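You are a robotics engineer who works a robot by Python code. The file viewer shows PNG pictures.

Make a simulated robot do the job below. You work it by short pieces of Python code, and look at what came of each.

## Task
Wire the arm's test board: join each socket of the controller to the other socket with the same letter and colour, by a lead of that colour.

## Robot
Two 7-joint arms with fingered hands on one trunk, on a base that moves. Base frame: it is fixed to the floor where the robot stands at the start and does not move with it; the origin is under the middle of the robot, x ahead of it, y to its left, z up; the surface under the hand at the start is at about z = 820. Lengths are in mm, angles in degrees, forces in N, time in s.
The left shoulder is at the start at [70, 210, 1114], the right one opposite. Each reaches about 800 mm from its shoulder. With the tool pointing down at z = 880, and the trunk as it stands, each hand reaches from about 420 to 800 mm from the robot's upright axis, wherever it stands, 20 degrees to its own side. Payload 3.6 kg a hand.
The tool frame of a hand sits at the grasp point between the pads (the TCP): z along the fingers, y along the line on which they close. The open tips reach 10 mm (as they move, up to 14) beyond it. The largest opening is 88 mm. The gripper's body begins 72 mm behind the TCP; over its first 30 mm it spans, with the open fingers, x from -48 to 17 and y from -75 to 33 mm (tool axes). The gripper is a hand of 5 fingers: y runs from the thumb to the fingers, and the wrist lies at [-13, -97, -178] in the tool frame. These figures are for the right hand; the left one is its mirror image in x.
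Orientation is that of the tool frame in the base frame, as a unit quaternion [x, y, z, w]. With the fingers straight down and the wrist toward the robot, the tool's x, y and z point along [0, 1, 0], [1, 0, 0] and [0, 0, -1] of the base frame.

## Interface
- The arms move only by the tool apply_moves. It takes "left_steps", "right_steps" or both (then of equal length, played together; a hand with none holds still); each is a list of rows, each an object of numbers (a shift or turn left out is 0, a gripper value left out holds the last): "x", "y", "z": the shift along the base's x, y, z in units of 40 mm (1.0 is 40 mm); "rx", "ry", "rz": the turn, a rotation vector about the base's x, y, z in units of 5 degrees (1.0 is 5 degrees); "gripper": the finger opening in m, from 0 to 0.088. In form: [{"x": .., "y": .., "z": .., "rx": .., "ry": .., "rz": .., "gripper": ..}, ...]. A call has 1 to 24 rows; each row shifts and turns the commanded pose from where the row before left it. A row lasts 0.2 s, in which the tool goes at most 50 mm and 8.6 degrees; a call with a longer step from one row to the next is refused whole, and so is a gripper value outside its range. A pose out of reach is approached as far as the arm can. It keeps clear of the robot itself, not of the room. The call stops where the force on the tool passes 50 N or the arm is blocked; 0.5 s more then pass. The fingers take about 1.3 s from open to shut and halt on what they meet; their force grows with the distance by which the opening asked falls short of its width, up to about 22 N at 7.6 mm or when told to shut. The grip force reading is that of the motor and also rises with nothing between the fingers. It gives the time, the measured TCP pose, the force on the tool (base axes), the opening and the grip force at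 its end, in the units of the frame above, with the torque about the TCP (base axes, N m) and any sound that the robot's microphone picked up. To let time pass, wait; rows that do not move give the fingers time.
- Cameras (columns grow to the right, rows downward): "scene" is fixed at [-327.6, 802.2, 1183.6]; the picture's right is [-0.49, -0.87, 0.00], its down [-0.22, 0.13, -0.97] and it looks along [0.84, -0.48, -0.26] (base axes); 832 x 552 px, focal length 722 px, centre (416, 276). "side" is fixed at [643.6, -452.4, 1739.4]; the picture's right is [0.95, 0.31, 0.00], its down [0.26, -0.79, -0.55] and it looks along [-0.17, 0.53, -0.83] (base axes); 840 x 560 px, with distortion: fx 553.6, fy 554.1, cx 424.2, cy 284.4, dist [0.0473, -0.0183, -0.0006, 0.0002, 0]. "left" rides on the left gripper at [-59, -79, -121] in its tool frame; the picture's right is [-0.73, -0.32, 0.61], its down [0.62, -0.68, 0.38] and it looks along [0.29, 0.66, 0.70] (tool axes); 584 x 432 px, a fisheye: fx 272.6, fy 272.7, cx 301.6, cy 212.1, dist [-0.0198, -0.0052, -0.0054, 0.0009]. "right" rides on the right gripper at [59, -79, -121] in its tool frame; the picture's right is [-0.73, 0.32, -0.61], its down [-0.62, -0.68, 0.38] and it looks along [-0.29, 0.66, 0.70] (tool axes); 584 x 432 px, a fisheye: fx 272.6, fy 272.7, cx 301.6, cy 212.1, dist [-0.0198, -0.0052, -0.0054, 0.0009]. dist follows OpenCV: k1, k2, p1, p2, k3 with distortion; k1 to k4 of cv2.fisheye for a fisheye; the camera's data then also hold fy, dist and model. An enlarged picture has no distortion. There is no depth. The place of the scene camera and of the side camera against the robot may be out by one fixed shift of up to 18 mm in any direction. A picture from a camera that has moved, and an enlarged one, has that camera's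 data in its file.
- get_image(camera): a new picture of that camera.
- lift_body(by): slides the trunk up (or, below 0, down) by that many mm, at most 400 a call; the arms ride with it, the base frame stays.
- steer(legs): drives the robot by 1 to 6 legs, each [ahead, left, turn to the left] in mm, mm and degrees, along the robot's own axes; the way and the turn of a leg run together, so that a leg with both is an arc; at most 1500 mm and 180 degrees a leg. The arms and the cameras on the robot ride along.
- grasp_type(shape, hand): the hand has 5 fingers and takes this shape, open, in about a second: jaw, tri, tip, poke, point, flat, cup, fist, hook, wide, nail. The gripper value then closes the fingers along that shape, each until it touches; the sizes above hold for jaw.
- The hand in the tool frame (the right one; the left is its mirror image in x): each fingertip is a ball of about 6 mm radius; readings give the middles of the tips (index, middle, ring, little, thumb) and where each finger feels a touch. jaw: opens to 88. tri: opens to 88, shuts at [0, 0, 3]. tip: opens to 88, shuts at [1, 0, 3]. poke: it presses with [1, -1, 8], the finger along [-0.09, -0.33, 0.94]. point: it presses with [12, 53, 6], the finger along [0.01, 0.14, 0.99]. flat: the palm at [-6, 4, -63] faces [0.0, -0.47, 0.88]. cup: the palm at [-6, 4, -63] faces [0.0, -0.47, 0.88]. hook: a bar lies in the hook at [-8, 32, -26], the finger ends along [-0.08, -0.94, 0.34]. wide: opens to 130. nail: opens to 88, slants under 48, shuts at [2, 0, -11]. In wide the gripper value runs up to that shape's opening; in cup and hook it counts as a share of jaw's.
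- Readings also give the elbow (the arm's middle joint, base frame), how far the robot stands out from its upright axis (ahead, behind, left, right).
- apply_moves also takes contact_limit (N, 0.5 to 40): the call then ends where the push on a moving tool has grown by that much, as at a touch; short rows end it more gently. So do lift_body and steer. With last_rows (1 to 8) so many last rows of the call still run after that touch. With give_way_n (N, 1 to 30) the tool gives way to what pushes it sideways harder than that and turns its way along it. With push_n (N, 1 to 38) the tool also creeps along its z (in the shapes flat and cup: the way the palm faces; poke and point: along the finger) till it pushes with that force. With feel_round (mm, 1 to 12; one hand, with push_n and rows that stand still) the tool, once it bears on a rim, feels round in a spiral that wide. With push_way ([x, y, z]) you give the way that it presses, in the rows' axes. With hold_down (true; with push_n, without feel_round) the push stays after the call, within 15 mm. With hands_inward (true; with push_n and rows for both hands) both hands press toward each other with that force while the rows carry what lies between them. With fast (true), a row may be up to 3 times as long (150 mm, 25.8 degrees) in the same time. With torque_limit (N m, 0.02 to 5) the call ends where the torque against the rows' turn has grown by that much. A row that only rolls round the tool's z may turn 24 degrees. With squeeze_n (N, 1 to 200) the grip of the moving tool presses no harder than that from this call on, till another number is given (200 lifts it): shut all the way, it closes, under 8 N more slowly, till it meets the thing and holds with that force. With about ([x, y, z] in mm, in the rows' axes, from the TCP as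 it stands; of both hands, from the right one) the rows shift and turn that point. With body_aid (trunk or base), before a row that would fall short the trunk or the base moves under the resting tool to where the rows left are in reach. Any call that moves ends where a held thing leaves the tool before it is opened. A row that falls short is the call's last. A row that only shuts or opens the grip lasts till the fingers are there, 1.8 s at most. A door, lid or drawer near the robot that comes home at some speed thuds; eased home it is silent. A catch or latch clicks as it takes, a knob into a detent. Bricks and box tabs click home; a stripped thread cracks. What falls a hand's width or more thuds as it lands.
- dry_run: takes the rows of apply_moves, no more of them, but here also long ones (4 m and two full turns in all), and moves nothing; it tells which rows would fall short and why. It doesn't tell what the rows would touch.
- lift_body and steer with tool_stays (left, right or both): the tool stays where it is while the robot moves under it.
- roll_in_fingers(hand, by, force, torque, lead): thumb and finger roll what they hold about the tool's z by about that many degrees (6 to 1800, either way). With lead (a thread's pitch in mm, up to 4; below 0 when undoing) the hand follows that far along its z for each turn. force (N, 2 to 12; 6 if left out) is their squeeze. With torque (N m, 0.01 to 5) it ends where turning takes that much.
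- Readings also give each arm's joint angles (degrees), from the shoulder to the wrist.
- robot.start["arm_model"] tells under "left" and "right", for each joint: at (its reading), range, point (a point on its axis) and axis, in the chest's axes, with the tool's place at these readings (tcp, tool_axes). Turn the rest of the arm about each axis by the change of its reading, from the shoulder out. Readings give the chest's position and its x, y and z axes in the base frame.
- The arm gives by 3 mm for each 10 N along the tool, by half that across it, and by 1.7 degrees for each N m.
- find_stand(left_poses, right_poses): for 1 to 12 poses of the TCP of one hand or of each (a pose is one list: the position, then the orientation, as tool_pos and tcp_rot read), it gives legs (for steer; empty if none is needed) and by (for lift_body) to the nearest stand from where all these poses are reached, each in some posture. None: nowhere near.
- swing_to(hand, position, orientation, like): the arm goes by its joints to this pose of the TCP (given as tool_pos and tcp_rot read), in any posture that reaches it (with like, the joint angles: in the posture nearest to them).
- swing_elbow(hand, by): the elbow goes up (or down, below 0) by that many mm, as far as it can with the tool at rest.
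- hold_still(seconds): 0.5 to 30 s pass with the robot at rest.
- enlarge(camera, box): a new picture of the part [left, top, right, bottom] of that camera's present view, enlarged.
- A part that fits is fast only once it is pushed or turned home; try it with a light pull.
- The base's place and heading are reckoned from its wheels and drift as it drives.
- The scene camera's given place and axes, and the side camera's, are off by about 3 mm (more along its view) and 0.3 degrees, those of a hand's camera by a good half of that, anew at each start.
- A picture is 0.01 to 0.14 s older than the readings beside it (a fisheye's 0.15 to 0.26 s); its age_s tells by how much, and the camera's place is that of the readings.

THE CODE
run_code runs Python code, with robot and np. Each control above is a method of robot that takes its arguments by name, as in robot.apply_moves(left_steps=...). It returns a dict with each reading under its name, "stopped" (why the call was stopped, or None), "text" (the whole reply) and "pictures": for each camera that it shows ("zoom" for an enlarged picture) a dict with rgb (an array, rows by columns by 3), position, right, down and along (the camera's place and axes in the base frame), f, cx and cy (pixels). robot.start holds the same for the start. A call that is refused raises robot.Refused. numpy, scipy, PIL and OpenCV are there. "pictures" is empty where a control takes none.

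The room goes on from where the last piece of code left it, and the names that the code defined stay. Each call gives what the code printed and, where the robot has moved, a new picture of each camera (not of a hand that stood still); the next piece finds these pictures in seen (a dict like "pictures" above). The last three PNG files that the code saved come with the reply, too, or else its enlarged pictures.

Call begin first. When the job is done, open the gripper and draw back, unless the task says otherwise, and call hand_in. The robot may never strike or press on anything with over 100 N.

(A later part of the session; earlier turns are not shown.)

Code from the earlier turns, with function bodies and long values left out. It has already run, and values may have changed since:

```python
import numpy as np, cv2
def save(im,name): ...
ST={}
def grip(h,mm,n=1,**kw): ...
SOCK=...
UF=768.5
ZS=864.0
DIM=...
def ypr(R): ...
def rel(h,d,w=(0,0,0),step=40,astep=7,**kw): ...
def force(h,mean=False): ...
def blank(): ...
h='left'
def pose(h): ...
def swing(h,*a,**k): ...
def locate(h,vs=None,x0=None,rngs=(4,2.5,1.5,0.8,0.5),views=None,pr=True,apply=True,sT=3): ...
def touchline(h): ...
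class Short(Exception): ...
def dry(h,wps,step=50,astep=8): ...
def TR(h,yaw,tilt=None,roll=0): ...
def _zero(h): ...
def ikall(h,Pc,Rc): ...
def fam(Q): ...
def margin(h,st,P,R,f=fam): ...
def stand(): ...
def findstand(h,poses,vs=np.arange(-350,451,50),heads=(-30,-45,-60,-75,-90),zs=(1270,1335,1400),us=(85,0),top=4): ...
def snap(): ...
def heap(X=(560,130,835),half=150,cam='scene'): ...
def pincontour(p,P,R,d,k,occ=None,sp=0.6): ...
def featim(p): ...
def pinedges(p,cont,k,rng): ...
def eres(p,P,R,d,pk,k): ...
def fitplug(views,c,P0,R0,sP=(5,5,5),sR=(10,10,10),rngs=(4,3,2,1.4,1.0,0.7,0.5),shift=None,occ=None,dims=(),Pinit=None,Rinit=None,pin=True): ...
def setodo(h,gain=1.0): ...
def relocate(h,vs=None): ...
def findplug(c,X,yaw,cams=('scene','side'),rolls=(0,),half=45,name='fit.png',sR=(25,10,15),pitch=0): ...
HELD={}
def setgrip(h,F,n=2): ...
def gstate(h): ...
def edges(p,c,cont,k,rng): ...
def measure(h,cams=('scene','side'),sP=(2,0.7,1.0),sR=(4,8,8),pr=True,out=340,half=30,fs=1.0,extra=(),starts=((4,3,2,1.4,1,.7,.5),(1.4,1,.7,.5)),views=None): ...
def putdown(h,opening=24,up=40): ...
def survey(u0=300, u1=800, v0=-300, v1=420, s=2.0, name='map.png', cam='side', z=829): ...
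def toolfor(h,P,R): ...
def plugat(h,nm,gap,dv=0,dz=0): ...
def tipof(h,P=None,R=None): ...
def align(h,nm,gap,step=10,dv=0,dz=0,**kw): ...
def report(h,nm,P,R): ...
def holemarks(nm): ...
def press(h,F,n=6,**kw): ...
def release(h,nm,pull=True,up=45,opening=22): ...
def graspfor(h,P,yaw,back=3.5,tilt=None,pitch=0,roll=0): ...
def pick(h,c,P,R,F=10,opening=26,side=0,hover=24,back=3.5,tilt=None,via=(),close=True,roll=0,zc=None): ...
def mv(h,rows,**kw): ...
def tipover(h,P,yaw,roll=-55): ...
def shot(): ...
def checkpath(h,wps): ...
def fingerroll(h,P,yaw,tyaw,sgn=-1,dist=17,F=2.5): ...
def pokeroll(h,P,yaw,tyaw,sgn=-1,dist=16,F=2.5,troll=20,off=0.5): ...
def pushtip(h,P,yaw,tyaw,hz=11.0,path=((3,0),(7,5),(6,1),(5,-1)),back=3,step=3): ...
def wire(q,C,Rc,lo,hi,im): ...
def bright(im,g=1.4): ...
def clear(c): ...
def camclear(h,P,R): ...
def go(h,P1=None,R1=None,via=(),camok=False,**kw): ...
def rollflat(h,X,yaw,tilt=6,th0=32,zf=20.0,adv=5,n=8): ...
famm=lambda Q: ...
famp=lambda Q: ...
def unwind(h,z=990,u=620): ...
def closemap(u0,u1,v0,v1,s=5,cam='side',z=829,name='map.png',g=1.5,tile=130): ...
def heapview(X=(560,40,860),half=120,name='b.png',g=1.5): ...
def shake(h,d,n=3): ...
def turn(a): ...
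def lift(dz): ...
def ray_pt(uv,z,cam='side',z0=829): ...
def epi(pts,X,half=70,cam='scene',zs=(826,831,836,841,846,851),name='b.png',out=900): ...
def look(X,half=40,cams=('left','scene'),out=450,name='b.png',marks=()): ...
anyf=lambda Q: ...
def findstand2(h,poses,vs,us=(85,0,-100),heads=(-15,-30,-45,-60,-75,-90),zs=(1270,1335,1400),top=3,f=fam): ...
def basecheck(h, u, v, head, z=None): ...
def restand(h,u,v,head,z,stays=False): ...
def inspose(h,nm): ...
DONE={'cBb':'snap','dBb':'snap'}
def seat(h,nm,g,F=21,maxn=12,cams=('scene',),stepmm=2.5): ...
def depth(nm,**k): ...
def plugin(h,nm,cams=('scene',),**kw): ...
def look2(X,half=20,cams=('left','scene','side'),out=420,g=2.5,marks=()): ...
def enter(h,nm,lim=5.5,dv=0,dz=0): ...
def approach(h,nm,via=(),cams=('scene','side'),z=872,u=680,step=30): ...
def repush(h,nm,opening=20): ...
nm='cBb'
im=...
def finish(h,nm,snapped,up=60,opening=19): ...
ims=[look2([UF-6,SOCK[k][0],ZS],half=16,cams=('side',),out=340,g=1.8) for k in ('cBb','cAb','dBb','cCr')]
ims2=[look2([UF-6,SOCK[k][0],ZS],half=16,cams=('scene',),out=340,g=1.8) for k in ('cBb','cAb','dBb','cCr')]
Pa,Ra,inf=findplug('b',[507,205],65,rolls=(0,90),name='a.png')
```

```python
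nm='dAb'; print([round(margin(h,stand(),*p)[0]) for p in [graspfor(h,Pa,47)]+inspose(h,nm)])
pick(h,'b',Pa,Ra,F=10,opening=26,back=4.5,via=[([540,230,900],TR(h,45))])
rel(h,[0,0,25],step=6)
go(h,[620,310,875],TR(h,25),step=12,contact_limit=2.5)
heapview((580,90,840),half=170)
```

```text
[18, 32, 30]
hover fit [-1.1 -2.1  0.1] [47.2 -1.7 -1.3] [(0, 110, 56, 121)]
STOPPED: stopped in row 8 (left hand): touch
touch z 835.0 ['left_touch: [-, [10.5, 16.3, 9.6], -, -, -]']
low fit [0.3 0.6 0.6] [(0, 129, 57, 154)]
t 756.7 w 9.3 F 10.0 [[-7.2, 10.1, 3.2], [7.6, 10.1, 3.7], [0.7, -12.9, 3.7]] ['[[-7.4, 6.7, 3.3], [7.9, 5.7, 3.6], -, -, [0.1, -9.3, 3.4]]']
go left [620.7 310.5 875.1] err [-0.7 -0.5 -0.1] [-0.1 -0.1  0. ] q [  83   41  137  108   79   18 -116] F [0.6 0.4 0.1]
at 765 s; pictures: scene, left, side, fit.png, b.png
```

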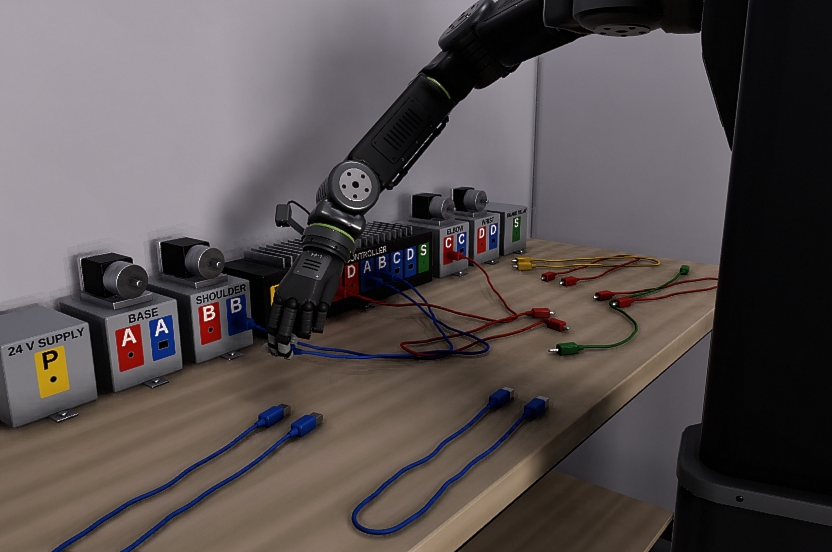

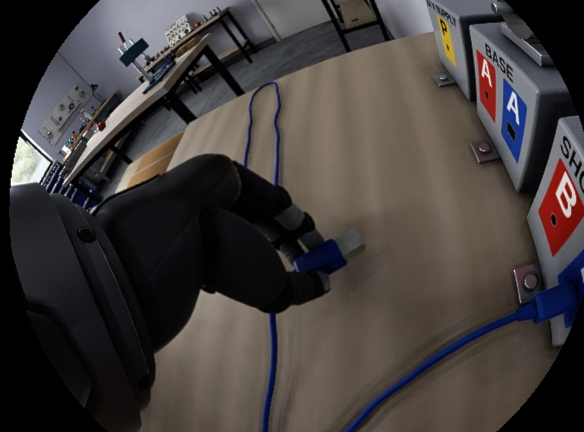

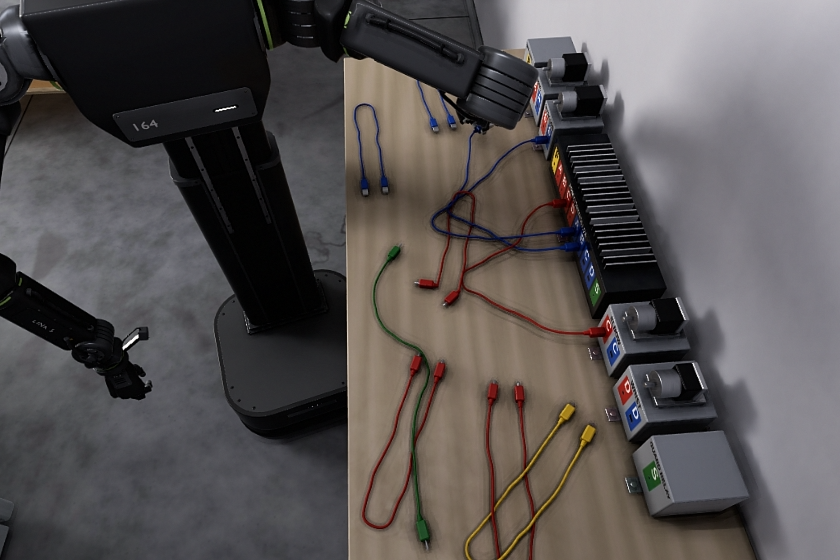

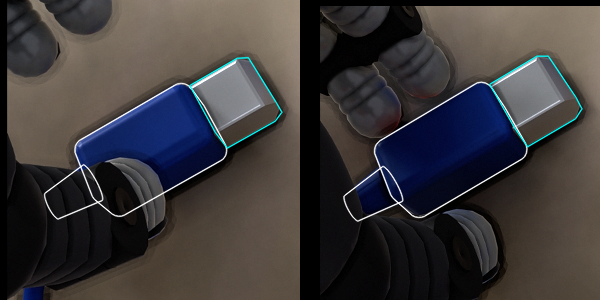

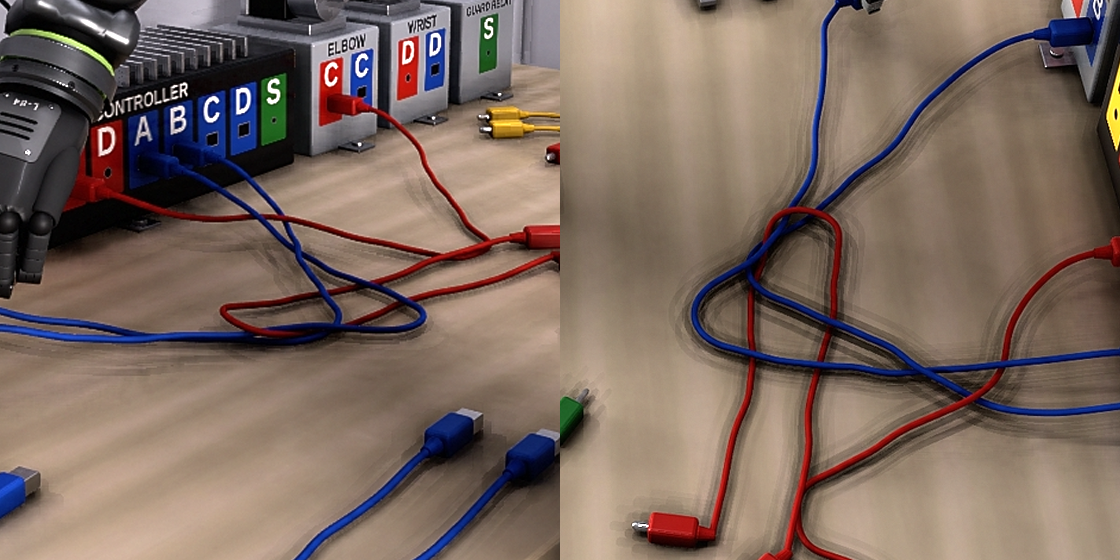

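```python
go(h,[680,375,875],TR(h,5),step=12,contact_limit=2.5)
approach(h,nm,step=10)
```

```text
go left [680.4 374.5 874.3] err [-0.4  0.5  0.7] [-0.   0.1 -0.1] q [ 119   71  124   99   55  -13 -137] F [ 0.4 -0.2  0.5]
locate [ 2.38 -0.31  0.11 -0.27  0.33  0.57] {'n': 140, 'tot': 196, 'med': 0.037, 'labs': ['dAb', 'dAr', 'dBb', 'dBr', 'dP'], 'sd': array([0.06, 0.08, 0.16, 0.09, 0.08, 0.04])}
held [687.4 381.5 866.3] [ 0.1  1.4 -5.1] | in hand [ 5.3 -1.2 -5.8] [-0.4  1.9 -4.8] [(0, 82, 36, 122), (1, 44, 2, 119), (2, 91, 57, 151)] sd [0.1 0.3 0.5 1.2 0.3 0.3] [-0.1 -0.7  0.5  0.1]
locate [-1.24  0.98 -0.2   0.05 -0.1  -0.54] {'n': 128, 'tot': 198, 'med': 0.051, 'labs': ['dAb', 'dAr', 'dBb', 'dBr', 'dP'], 'sd': array([0.06, 0.08, 0.29, 0.13, 0.09, 0.04])}
held [708.7 383.8 864.5] [-1.   0.7  2.1] | in hand [ 5.3 -1.6 -5. ] [-0.8  2.5 -2.8] [(0, 81, 36, 121), (1, 48, 5, 118), (2, 84, 36, 149)] sd [0.1 0.3 0.4 1.1 0.3 0.3] [-0.1  0.2 -0.7 -0.3]
   tip - socket [-33.15   0.05   0.81] ypr [-1.   0.7  2.1]
q [ 107   71  134   93   69  -13 -154] F [-0.6 -0.5 -0.1]
at 772 s; pictures: scene, left, side, appr.png
```

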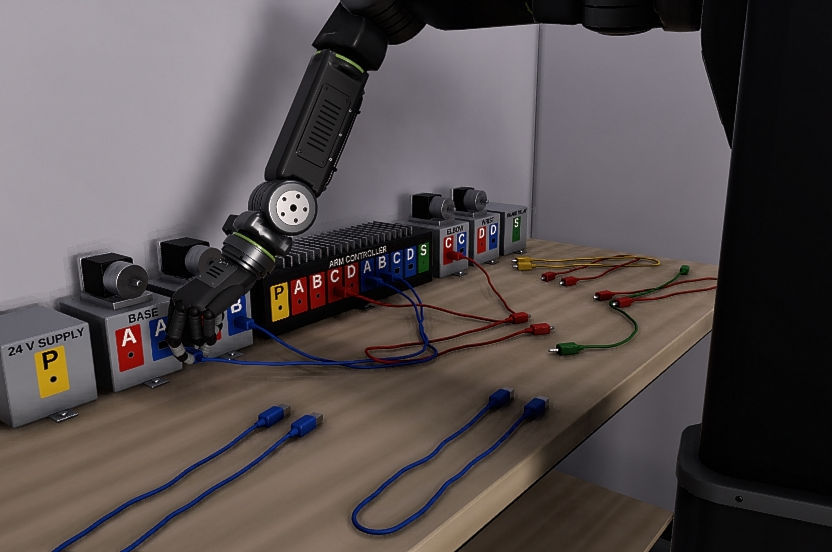

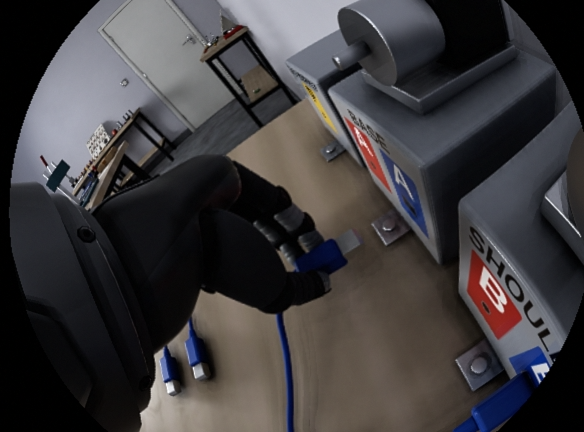

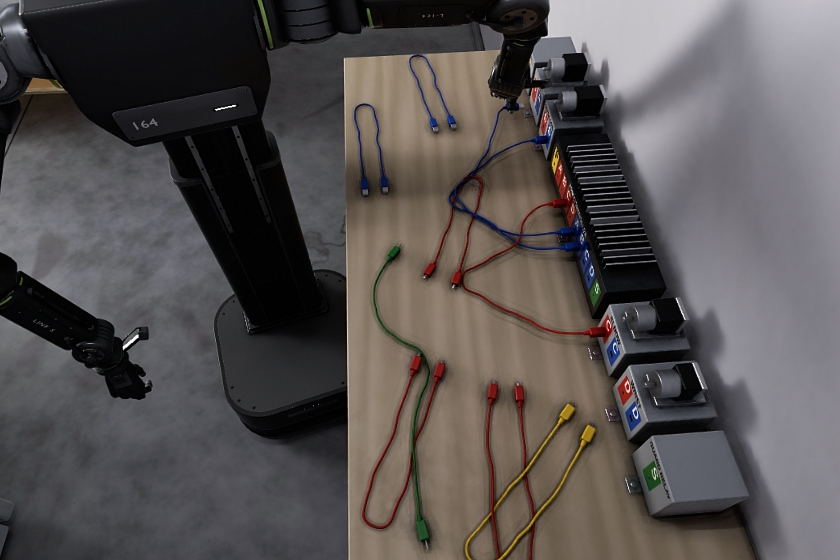

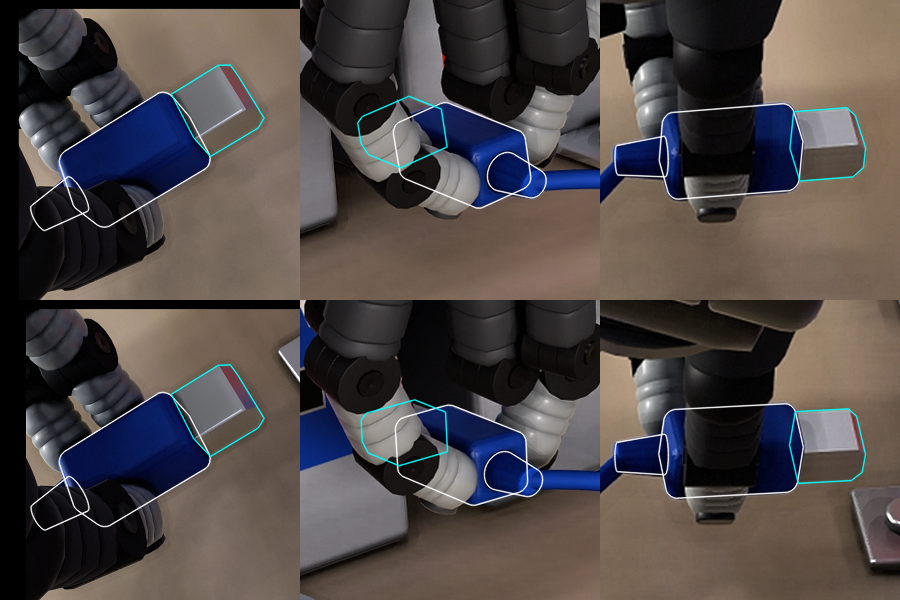

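```python
t=dry(h,[(pose(h)[0]+[56,0,0],None)]); print(t)
if 'every row' in t: g,sn=plugin(h,nm,cams=('scene','side'))
print(ST[h+'_joint angles'])
```

```text
every row is in reach [2 rows]
   tip - socket [-2.85  0.09 -0.16] ypr [ 0.6 -0.8 -0.3]
STOPPED: stopped in row 19 (left hand): touch
moved [11.1 -0.3 -0.2] F [-3.4 -0.2  1.3]
dAb gap 6.89 off [-0.2  0.2] [ 0.3 -0.3 -0.3] [(0, 23, 0, 65)]  
dAb gap 6.25 off [-1.1 -0.2] [ 3.   0.9 -0. ] [(0, 19, 0, 69), (1, 42, 0, 90)]
   F [-3.5 -1.6  0.7] tcp u 746.8
dAb gap 6.06 off [-0.4  0.3] [ 0.9 -0.6 -0.1] [(0, 29, 0, 67), (1, 47, 0, 90)]
   F [-8.1  1.6 -0.2] tcp u 748.9
dAb gap 5.76 off [-0.2  0.3] [ 0.4 -0.5 -0.1] [(0, 26, 0, 66), (1, 47, 0, 90)]
   F [-11.1   1.   -0.8] tcp u 750.7
dAb gap 4.7 off [-0.3  0.2] [ 1.  -0.7  0.2] [(0, 26, 0, 68), (1, 47, 0, 90)]
   F [-12.8   1.4  -1.1] tcp u 752.8
dAb gap 2.98 off [-0.2 -0.2] [1.1 1.2 0.3] [(1, 45, 0, 90)]
   F [-7.   3.7 -0.6] tcp u 755.2
dAb gap 2.68 off [-0.4  0.3] [ 1.7 -0.7  0.5] [(0, 10, 0, 68), (1, 47, 0, 90)]
   F [-11.    1.5  -0.2] tcp u 757.6
  >> heard: snap
dAb gap 0.48 off [-0.4  0.5] [ 1.  -1.1  0.2] [(0, 15, 0, 67), (1, 45, 0, 90)]
   F [-13.5   3.9  -1.1] tcp u 759.7
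dAb gap 0.33 off [-0.3  0.4] [ 0.6 -0.9  0. ] [(0, 20, 0, 66), (1, 44, 0, 90)]
   F [-16.    2.   -0.8] tcp u 760.7
dAb gap 0.64 off [-0.6  0. ] [2.  0.4 0.5] [(0, 23, 0, 68), (1, 75, 0, 90)]
[125.6, 63.7, 111.7, 102.0, 61.2, -6.5, -148.3]
at 796 s; pictures: scene, left, side, held.png, done.png
```

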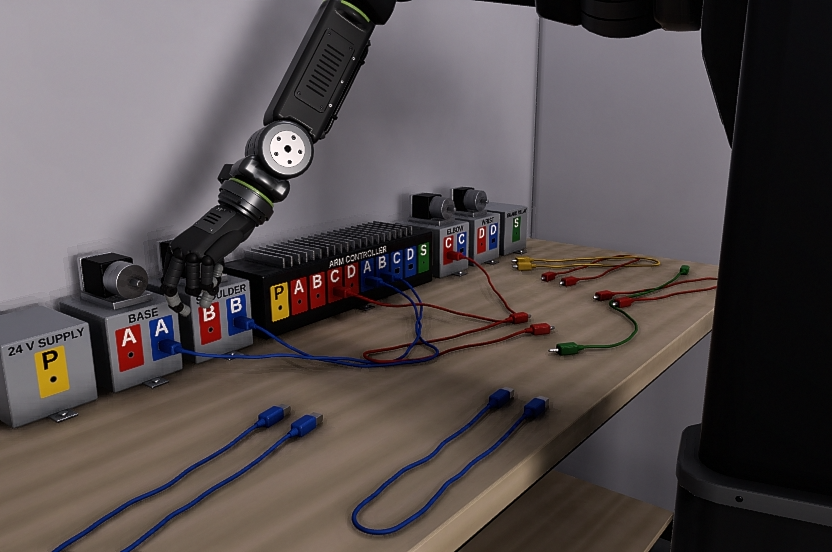

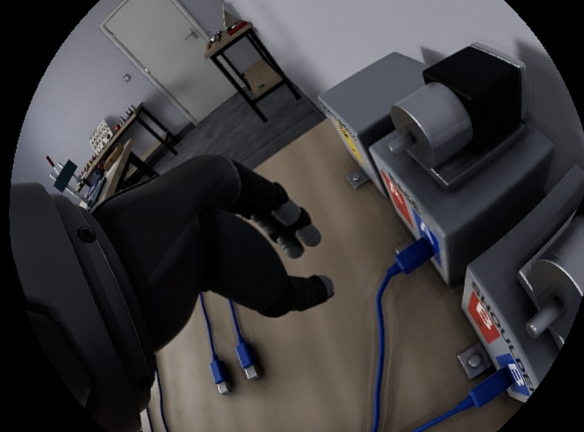

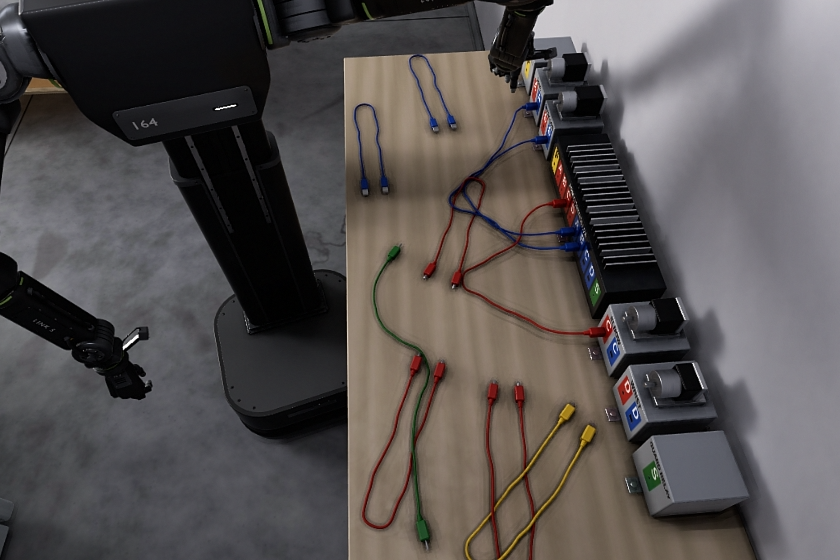

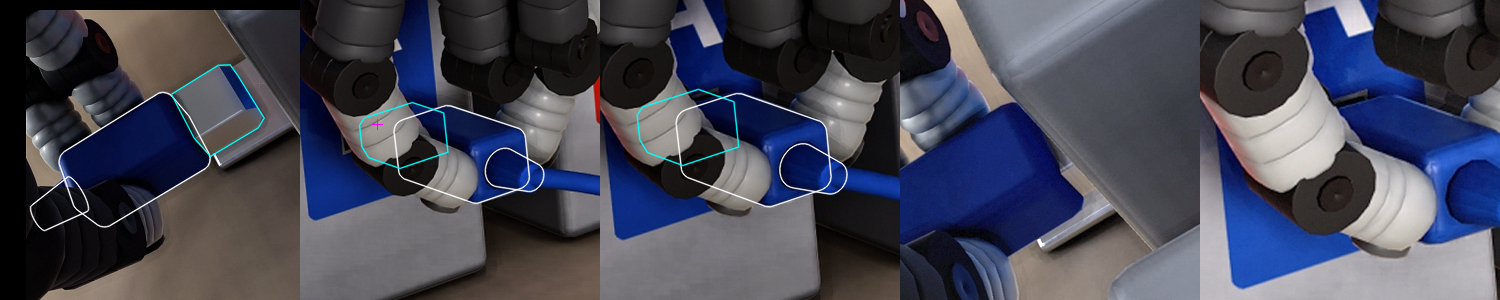

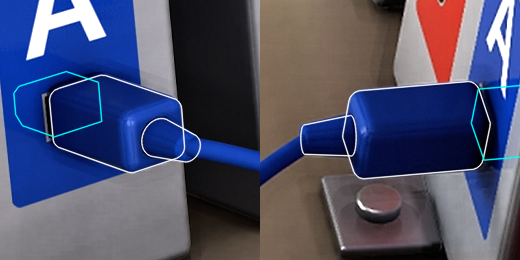

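```python
closemap(420,770,-150,400,s=2.3,tile=180);
Pi,Ri,inf=findplug('r',[470,-42],-115,rolls=(0,90),name='a.png'); Po,Ro,inf=findplug('r',[523,-68],-110,rolls=(0,90),name='b.png')
```

```text
plug [473.  -44.6 829.2] [-124.    -0.1    2.6] [(0, 76, 26, 125), (1, 111, 27, 130)] [ 0.1 -0.   0.  -0.1]
plug [523.8 -70.6 829.3] [-112.8   -0.3    2.8] [(0, 64, 21, 114), (1, 114, 28, 133)] [ 0.1 -0.1  0.  -0. ]
at 796 s; pictures: map.png, a.png, b.png
```

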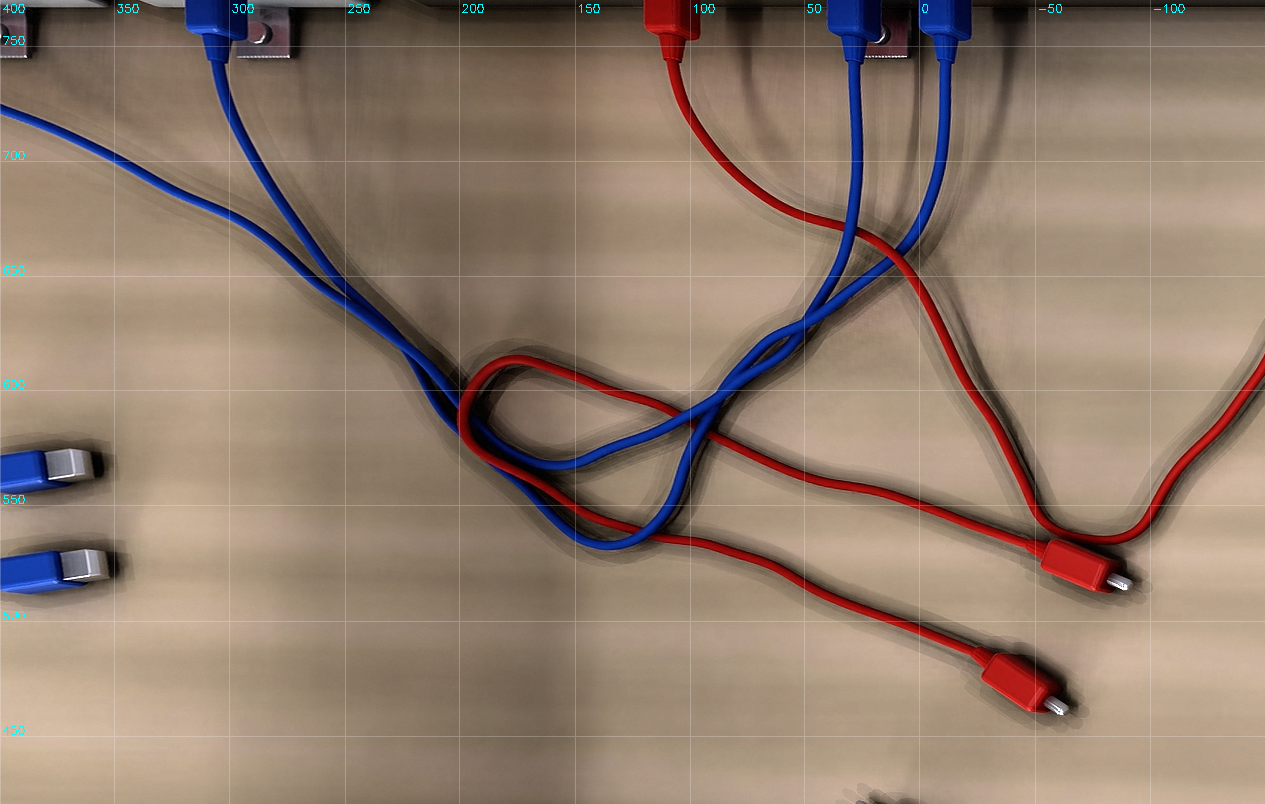

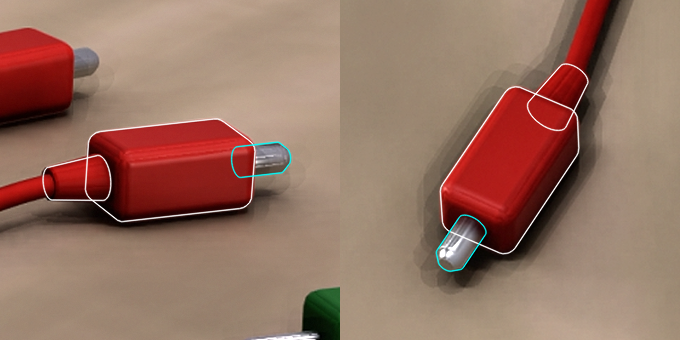

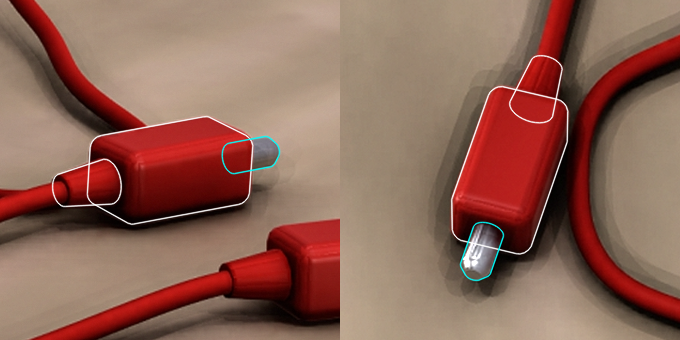

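```python
for nm_,P_,R_ in (('dBr',Pi,Ri),('cBr',Po,Ro)):
    g_=[graspfor(h,P_,ypr(R_)[0])]
    print(nm_,findstand2(h,g_,np.arange(0,551,50),us=(85,20,-50,-120),heads=(-75,-90,-105,-120),zs=(1230,1300,1370),top=3))
    print('  both',findstand2(h,g_+inspose(h,nm_),np.arange(100,551,50),us=(85,50,20),heads=(-75,-90,-105,-120),zs=(1230,1300,1370),top=3))
blank()
```

```text
dBr [(35.7, 20, 550, -120, 1300), (35.5, -50, 550, -105, 1230), (35.2, -50, 500, -105, 1300)]
  both [(23.3, 20, 450, -105, 1230), (22.9, 85, 550, -120, 1230), (22.6, 50, 500, -105, 1230)]
cBr [(36.9, 20, 550, -120, 1230), (36.6, 85, 550, -120, 1230), (36.4, 20, 500, -120, 1300)]
  both [(22.3, 20, 200, -105, 1230), (21.9, 50, 350, -105, 1230), (20.6, 85, 400, -105, 1230)]
at 796 s; pictures: blank.png
```

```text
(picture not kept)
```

```python
st=(25,400,-105,1230)
print([(round(margin(h,st,*p)[0]),margin(h,st,*p)[1].round(0).tolist()) for p in [graspfor(h,Pi,-124),graspfor(h,Po,-113)]+inspose(h,'dBr')+inspose(h,'cBr')])
go(h,[600,300,1030],TR(h,0)); unwind(h,z=1030,u=600); print(ST[h+'_joint angles'])
restand(h,*st)
go(h,[660,200,925],TR(h,-20)); relocate(h); blank()
```

```text
[(22, [74.0, 1.0, 123.0, 112.0, -18.0, -59.0, -69.0]), (28, [70.0, 5.0, 118.0, 101.0, -26.0, -49.0, -49.0]), (37, [133.0, 70.0, 109.0, 88.0, -26.0, 24.0, -40.0]), (32, [129.0, 79.0, 112.0, 65.0, -16.0, 37.0, -54.0]), (24, [78.0, 42.0, 123.0, 65.0, 44.0, 57.0, -68.0]), (3, [64.0, 62.0, 143.0, 29.0, 27.0, 70.0, -56.0])]
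go left [ 600.2  300.8 1029.7] err [-0.2 -0.8  0.3] [-0.2  0.1 -0.1] q [ 154   41   97  138   41  -22 -133] F [-0.1  0.7 -0.3]
unwind from [ 154.   41.   96.  138.   40.  -22. -132.]
swing left None [ 600.1  300.  1030.2] [ 156   41   96  139 -137   24   44]
[156.3, 40.8, 96.2, 138.6, -137.3, 23.6, 44.0]
drive None [  21.1  402.1 -106.2]
trunk None 1227.8
stand [  21.  402. -106. 1231.] hand [545. 273. 978.]
go left [660.3 199.6 922.9] err [-0.3  0.4  2.1] [ 0.  -0.1 -0.1] q [  94   40  116  100 -117  -28   62] F [ 0.6 -0.3  0.8]
locate [-1.95 10.74 -1.81  0.06  0.16 -0.22] {'n': 117, 'tot': 195, 'med': 0.09, 'labs': ['cAr', 'cP', 'dBb', 'dBr'], 'sd': array([0.31, 0.21, 0.37, 0.14, 0.13, 0.1 ])}
at 808 s; pictures: scene, right, left, side, blank.png
```

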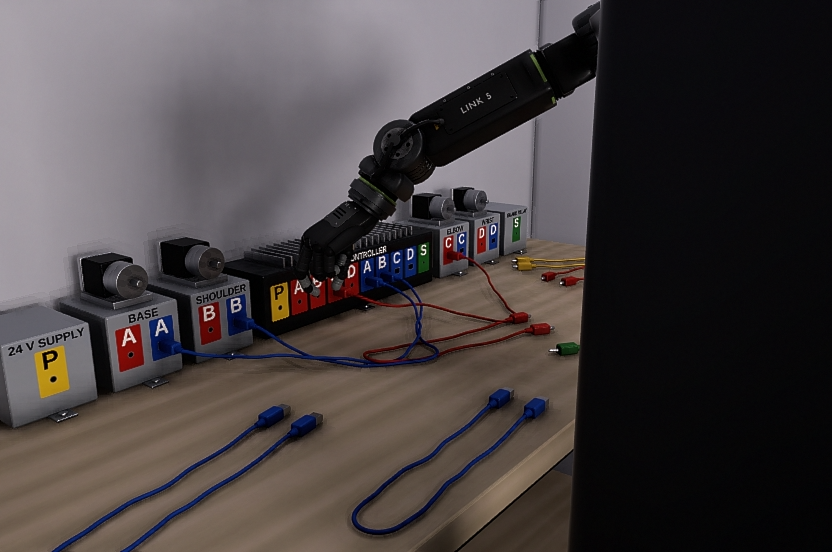

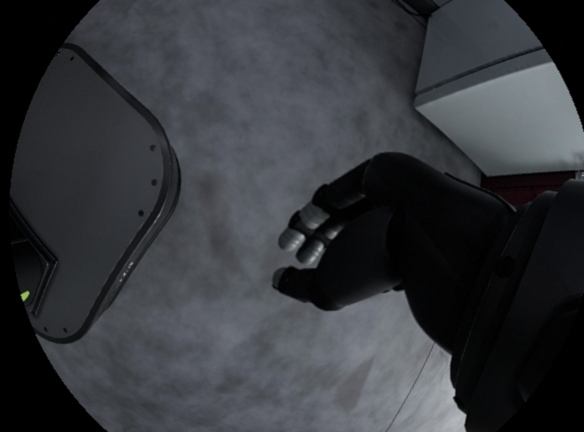

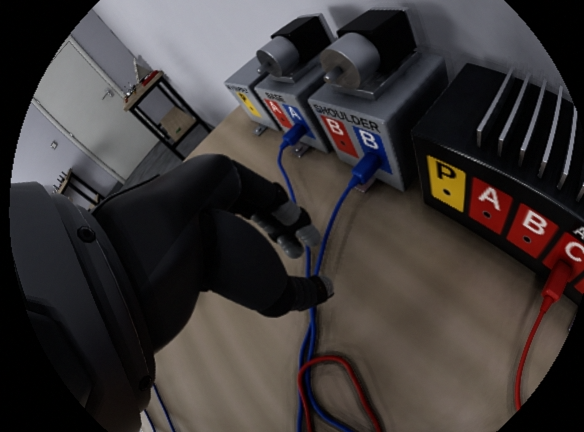

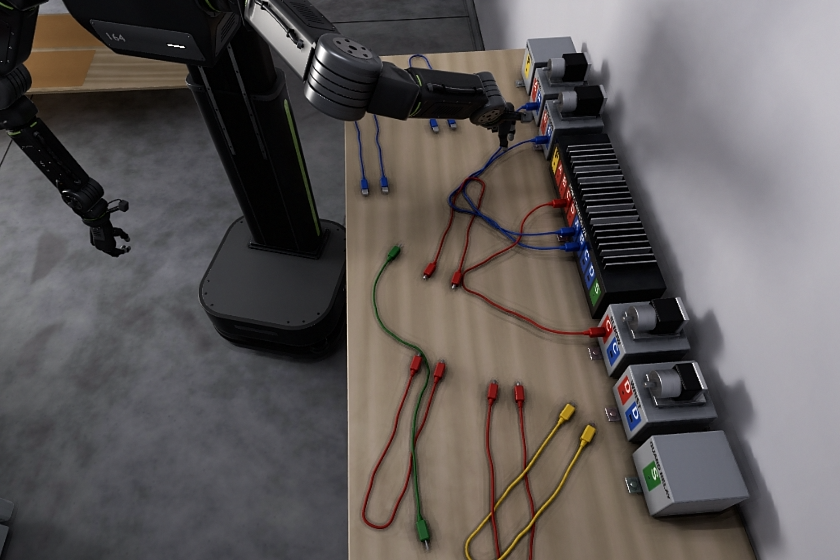

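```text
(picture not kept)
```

```python
locate(h)
pick(h,'r',Pi,Ri,F=10,opening=25,back=4.5,via=[([540,50,930],TR(h,-70)),([485,-35,890],TR(h,-115))])
rel(h,[0,3,40],step=8)
go(h,[600,230,935],TR(h,-20),via=[([500,20,940],TR(h,-90)),([540,130,950],TR(h,-55))],step=20)
nm='dBr'; approach(h,nm,z=895,step=15)
```

```text
locate [-0.4  -0.56  0.49 -0.01 -0.04 -0.02] {'n': 121, 'tot': 307, 'med': 0.078, 'labs': ['cAr', 'cBr', 'cCr', 'cP', 'dBb', 'dBr'], 'sd': array([0.13, 0.17, 0.23, 0.1 , 0.12, 0.04])}
go left [474.4 -41.6 862.2] err [ 1.1  0.8 -3.1] [-0.5  0.  -0.3] q [ 169   73  131  113 -164   42  -26] F [-0.1  0.4  0.5]
hover fit [-0.7  0.6 -0.1] [-124.4    0.1    1.1] [(0, 83, 18, 102)]
  >> left hand out of reach, approached as far as the arm can: row 1 (row 1: joint 1, 5 at its end (1 is at the shoulder); short by 14.0 mm and 1.0 degrees)
go left [474.6 -42.4 862.6] err [  0.3   2.2 -13.5] [-0.5 -0.  -0.7] q [ 169   73  131  113 -164   42  -26] F [-0.2  0.1 -0.3]
Traceback (most recent call last):
  File "code149", line 2, in <module>
    pick(h,'r',Pi,Ri,F=10,opening=25,back=4.5,via=[([540,50,930],TR(h,-70)),([485,-35,890],TR(h,-115))])
    ~~~~^^^^^^^^^^^^^^^^^^^^^^^^^^^^^^^^^^^^^^^^^^^^^^^^^^^^^^^^^^^^^^^^^^^^^^^^^^^^^^^^^^^^^^^^^^^^^^^^
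Short: fell short
at 813 s; pictures: scene, left, side, 1385_zoom.png, 1386_zoom.png, 1390_zoom.png
```

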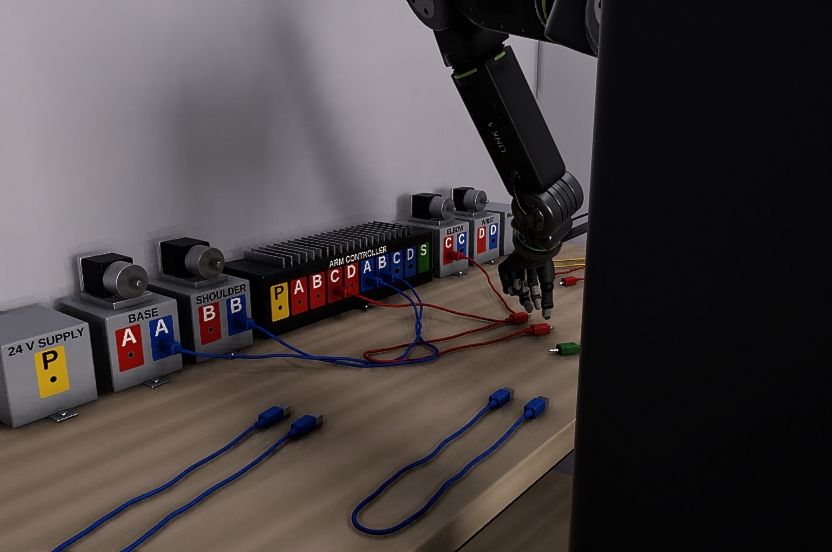

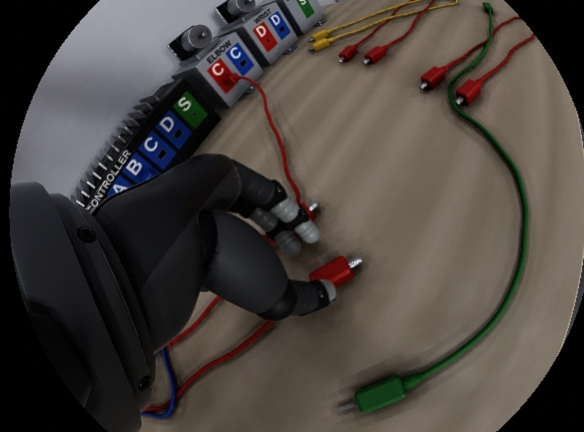

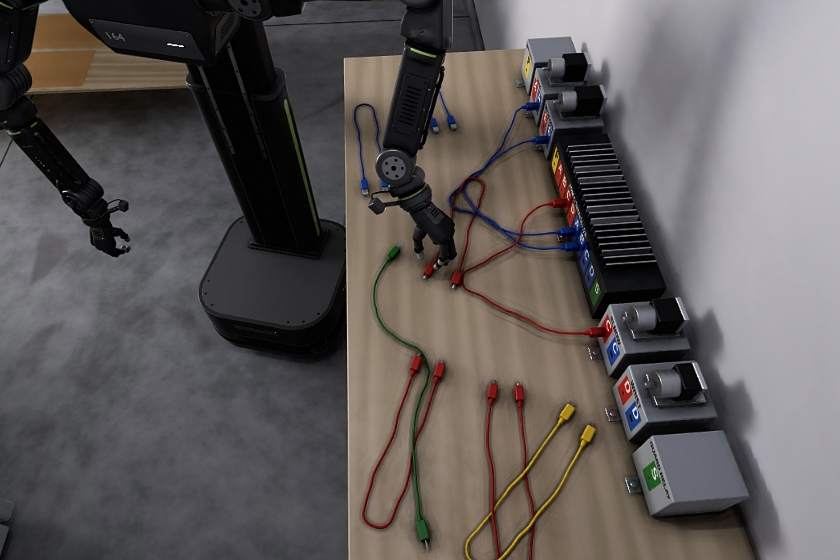

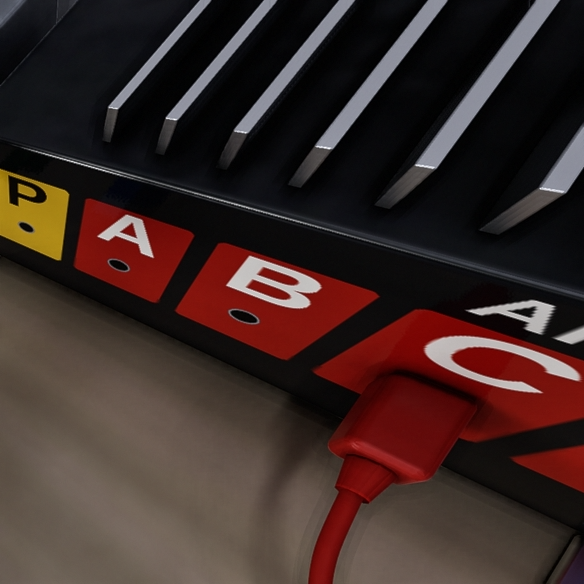

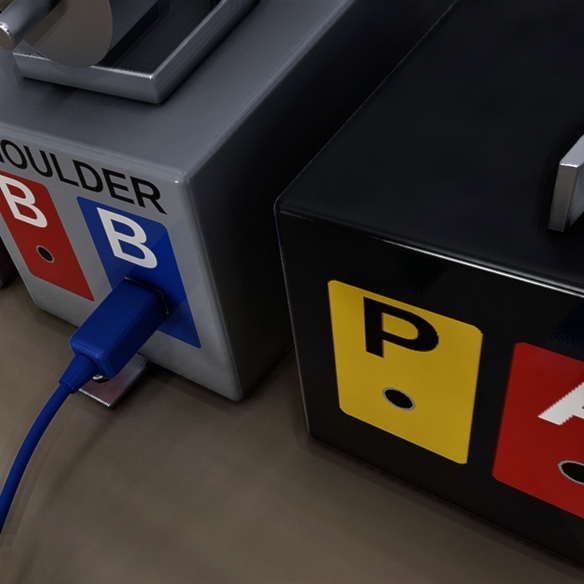

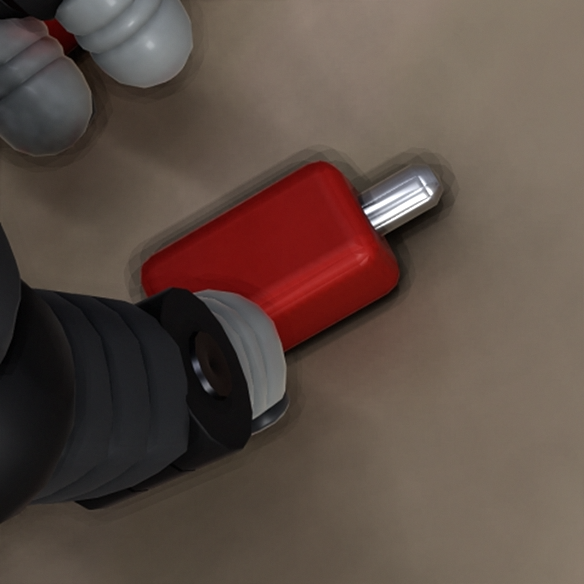

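```python
open('/workdir/lib31.py','w').write('''
def repose(h,P,R,like=None):
    # swing, well above the table, into the posture with most room in the joints
    m,q=margin(h,stand(),P,R)
    if like is not None: q=like
    print('repose to',np.round(q),'margin',round(m)); return swing(h,np.array(P,float),R,like=q)
''')
exec(open('/workdir/lib31.py').read())
print(dry(h,[([490,-20,950],TR(h,-100))]))
go(h,[490,-20,950],TR(h,-100))
q=margin(h,stand(),*graspfor(h,Pi,-124))[1]
repose(h,[480,-40,960],TR(h,-115),like=q); print(ST[h+'_elbow']); blank()
```

```text
every row is in reach [3 rows]
go left [489.3 -19.5 950.6] err [ 0.7 -0.5 -0.6] [ 0.  -0.1  0.1] q [ 160   49  135  124 -142   41   -6] F [ 0.  -0.2  0.3]
repose to [ 73.   3. 122. 109. -20. -58. -66.] margin 22
swing left None [479.9 -40.5 960.3] [ 91   0 110 123 -40 -57 -56]
[136.3, 33.6, 1218.8]
at 817 s; pictures: scene, left, side, blank.png
```

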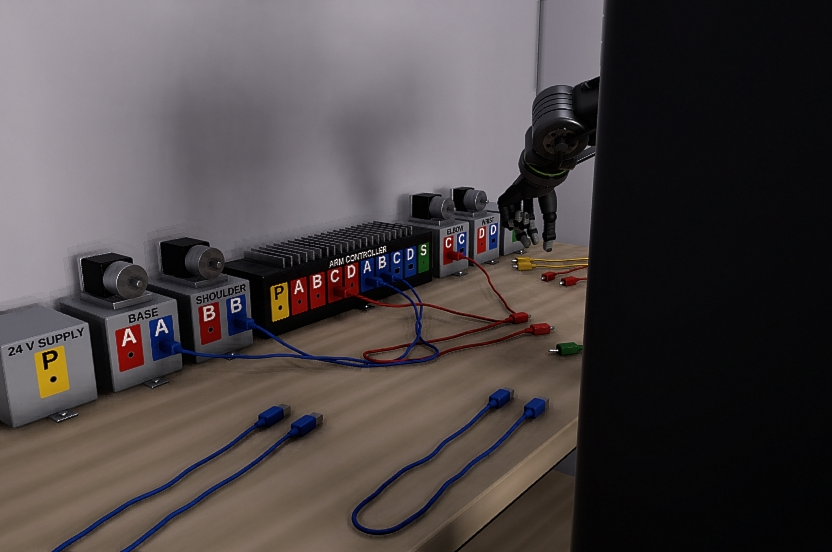

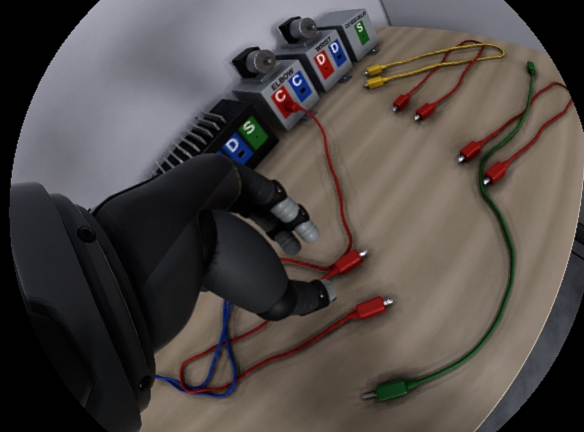

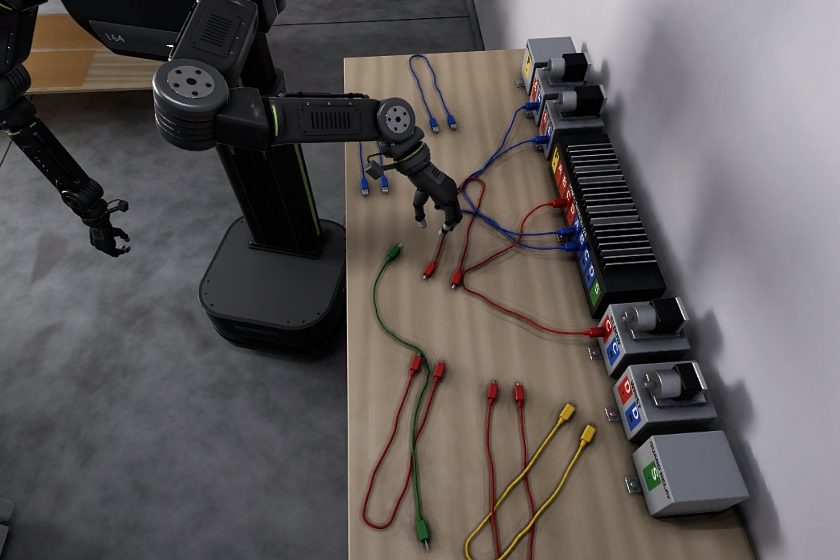

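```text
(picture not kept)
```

```python
pick(h,'r',Pi,Ri,F=10,opening=25,back=4.5)
rel(h,[0,3,40],step=8)
go(h,[610,230,935],TR(h,-20),via=[([520,10,930],TR(h,-85)),([570,120,945],TR(h,-50))],step=20)
nm='dBr'; approach(h,nm,z=895,step=15)
```

```text
hover fit [ 0.1 -0.2 -0. ] [-124.5   -0.1    1.7] [(0, 81, 20, 110)]
STOPPED: stopped in row 9 (left hand): touch
touch z 834.7 ['left_touch: [-, [10.1, 16.4, 10.4], -, -, -]']
low fit [-0.6  0.1  0.6] [(0, 98, 24, 129)]
t 824.8 w 9.7 F 10.3 [[-8.6, 9.1, 4.7], [7.6, 10.0, 3.9], [0.5, -12.8, 1.6]] ['[[-7.0, 6.1, 4.8], [6.5, 6.5, 2.7], -, -, [0.0, -9.4, 1.6]]']
go left [610.8 231.1 934.5] err [-0.8 -1.1  0.5] [ 0.   0.1 -0. ] q [133  47 112 114 -53  12 -20] F [ 0.2 -0.4  0.6]
locate [-0.07 -1.78 -0.48  0.16  0.16  0.09] {'n': 145, 'tot': 241, 'med': 0.062, 'labs': ['cAr', 'cP', 'dAb', 'dAr', 'dBb', 'dBr'], 'sd': array([0.06, 0.09, 0.18, 0.08, 0.08, 0.03])}
held [684.  308.3 888.8] [-0.9  3.8 -1.6] | in hand [ 4.3 -1.8 -5.2] [-0.9  4.  -1.9] [(0, 82, 26, 105), (1, 43, 4, 101), (2, 87, 28, 138)] sd [0.1 0.3 0.5 2.  0.3 0.4] [ 0.3 -0.4  0.5  0.1]
locate [-0.39  0.36  2.18 -0.02  0.04  0.13] {'n': 26, 'tot': 112, 'med': 0.033, 'labs': ['cP', 'dAb', 'dBb'], 'sd': array([0.12, 0.53, 1.41, 0.23, 0.16, 0.11])}
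held [712.8 312.2 864. ] [-2.3  0.4 -2. ] | in hand [ 3.9 -1.9 -5.2] [-3.2  4.4 -1.8] [(0, 93, 35, 104), (1, 39, 0, 95), (2, 79, 22, 136)] sd [0.1 0.3 0.4 1.4 0.4 0.4] [ 0.  -0.2  0.7  0.5]
   tip - socket [-32.52  -0.99   0.16] ypr [-2.3  0.4 -2. ]
q [152  76  96  75 -26  36 -47] F [ 0.   0.3 -0.1]
at 836 s; pictures: scene, left, side, fit.png, appr.png
```

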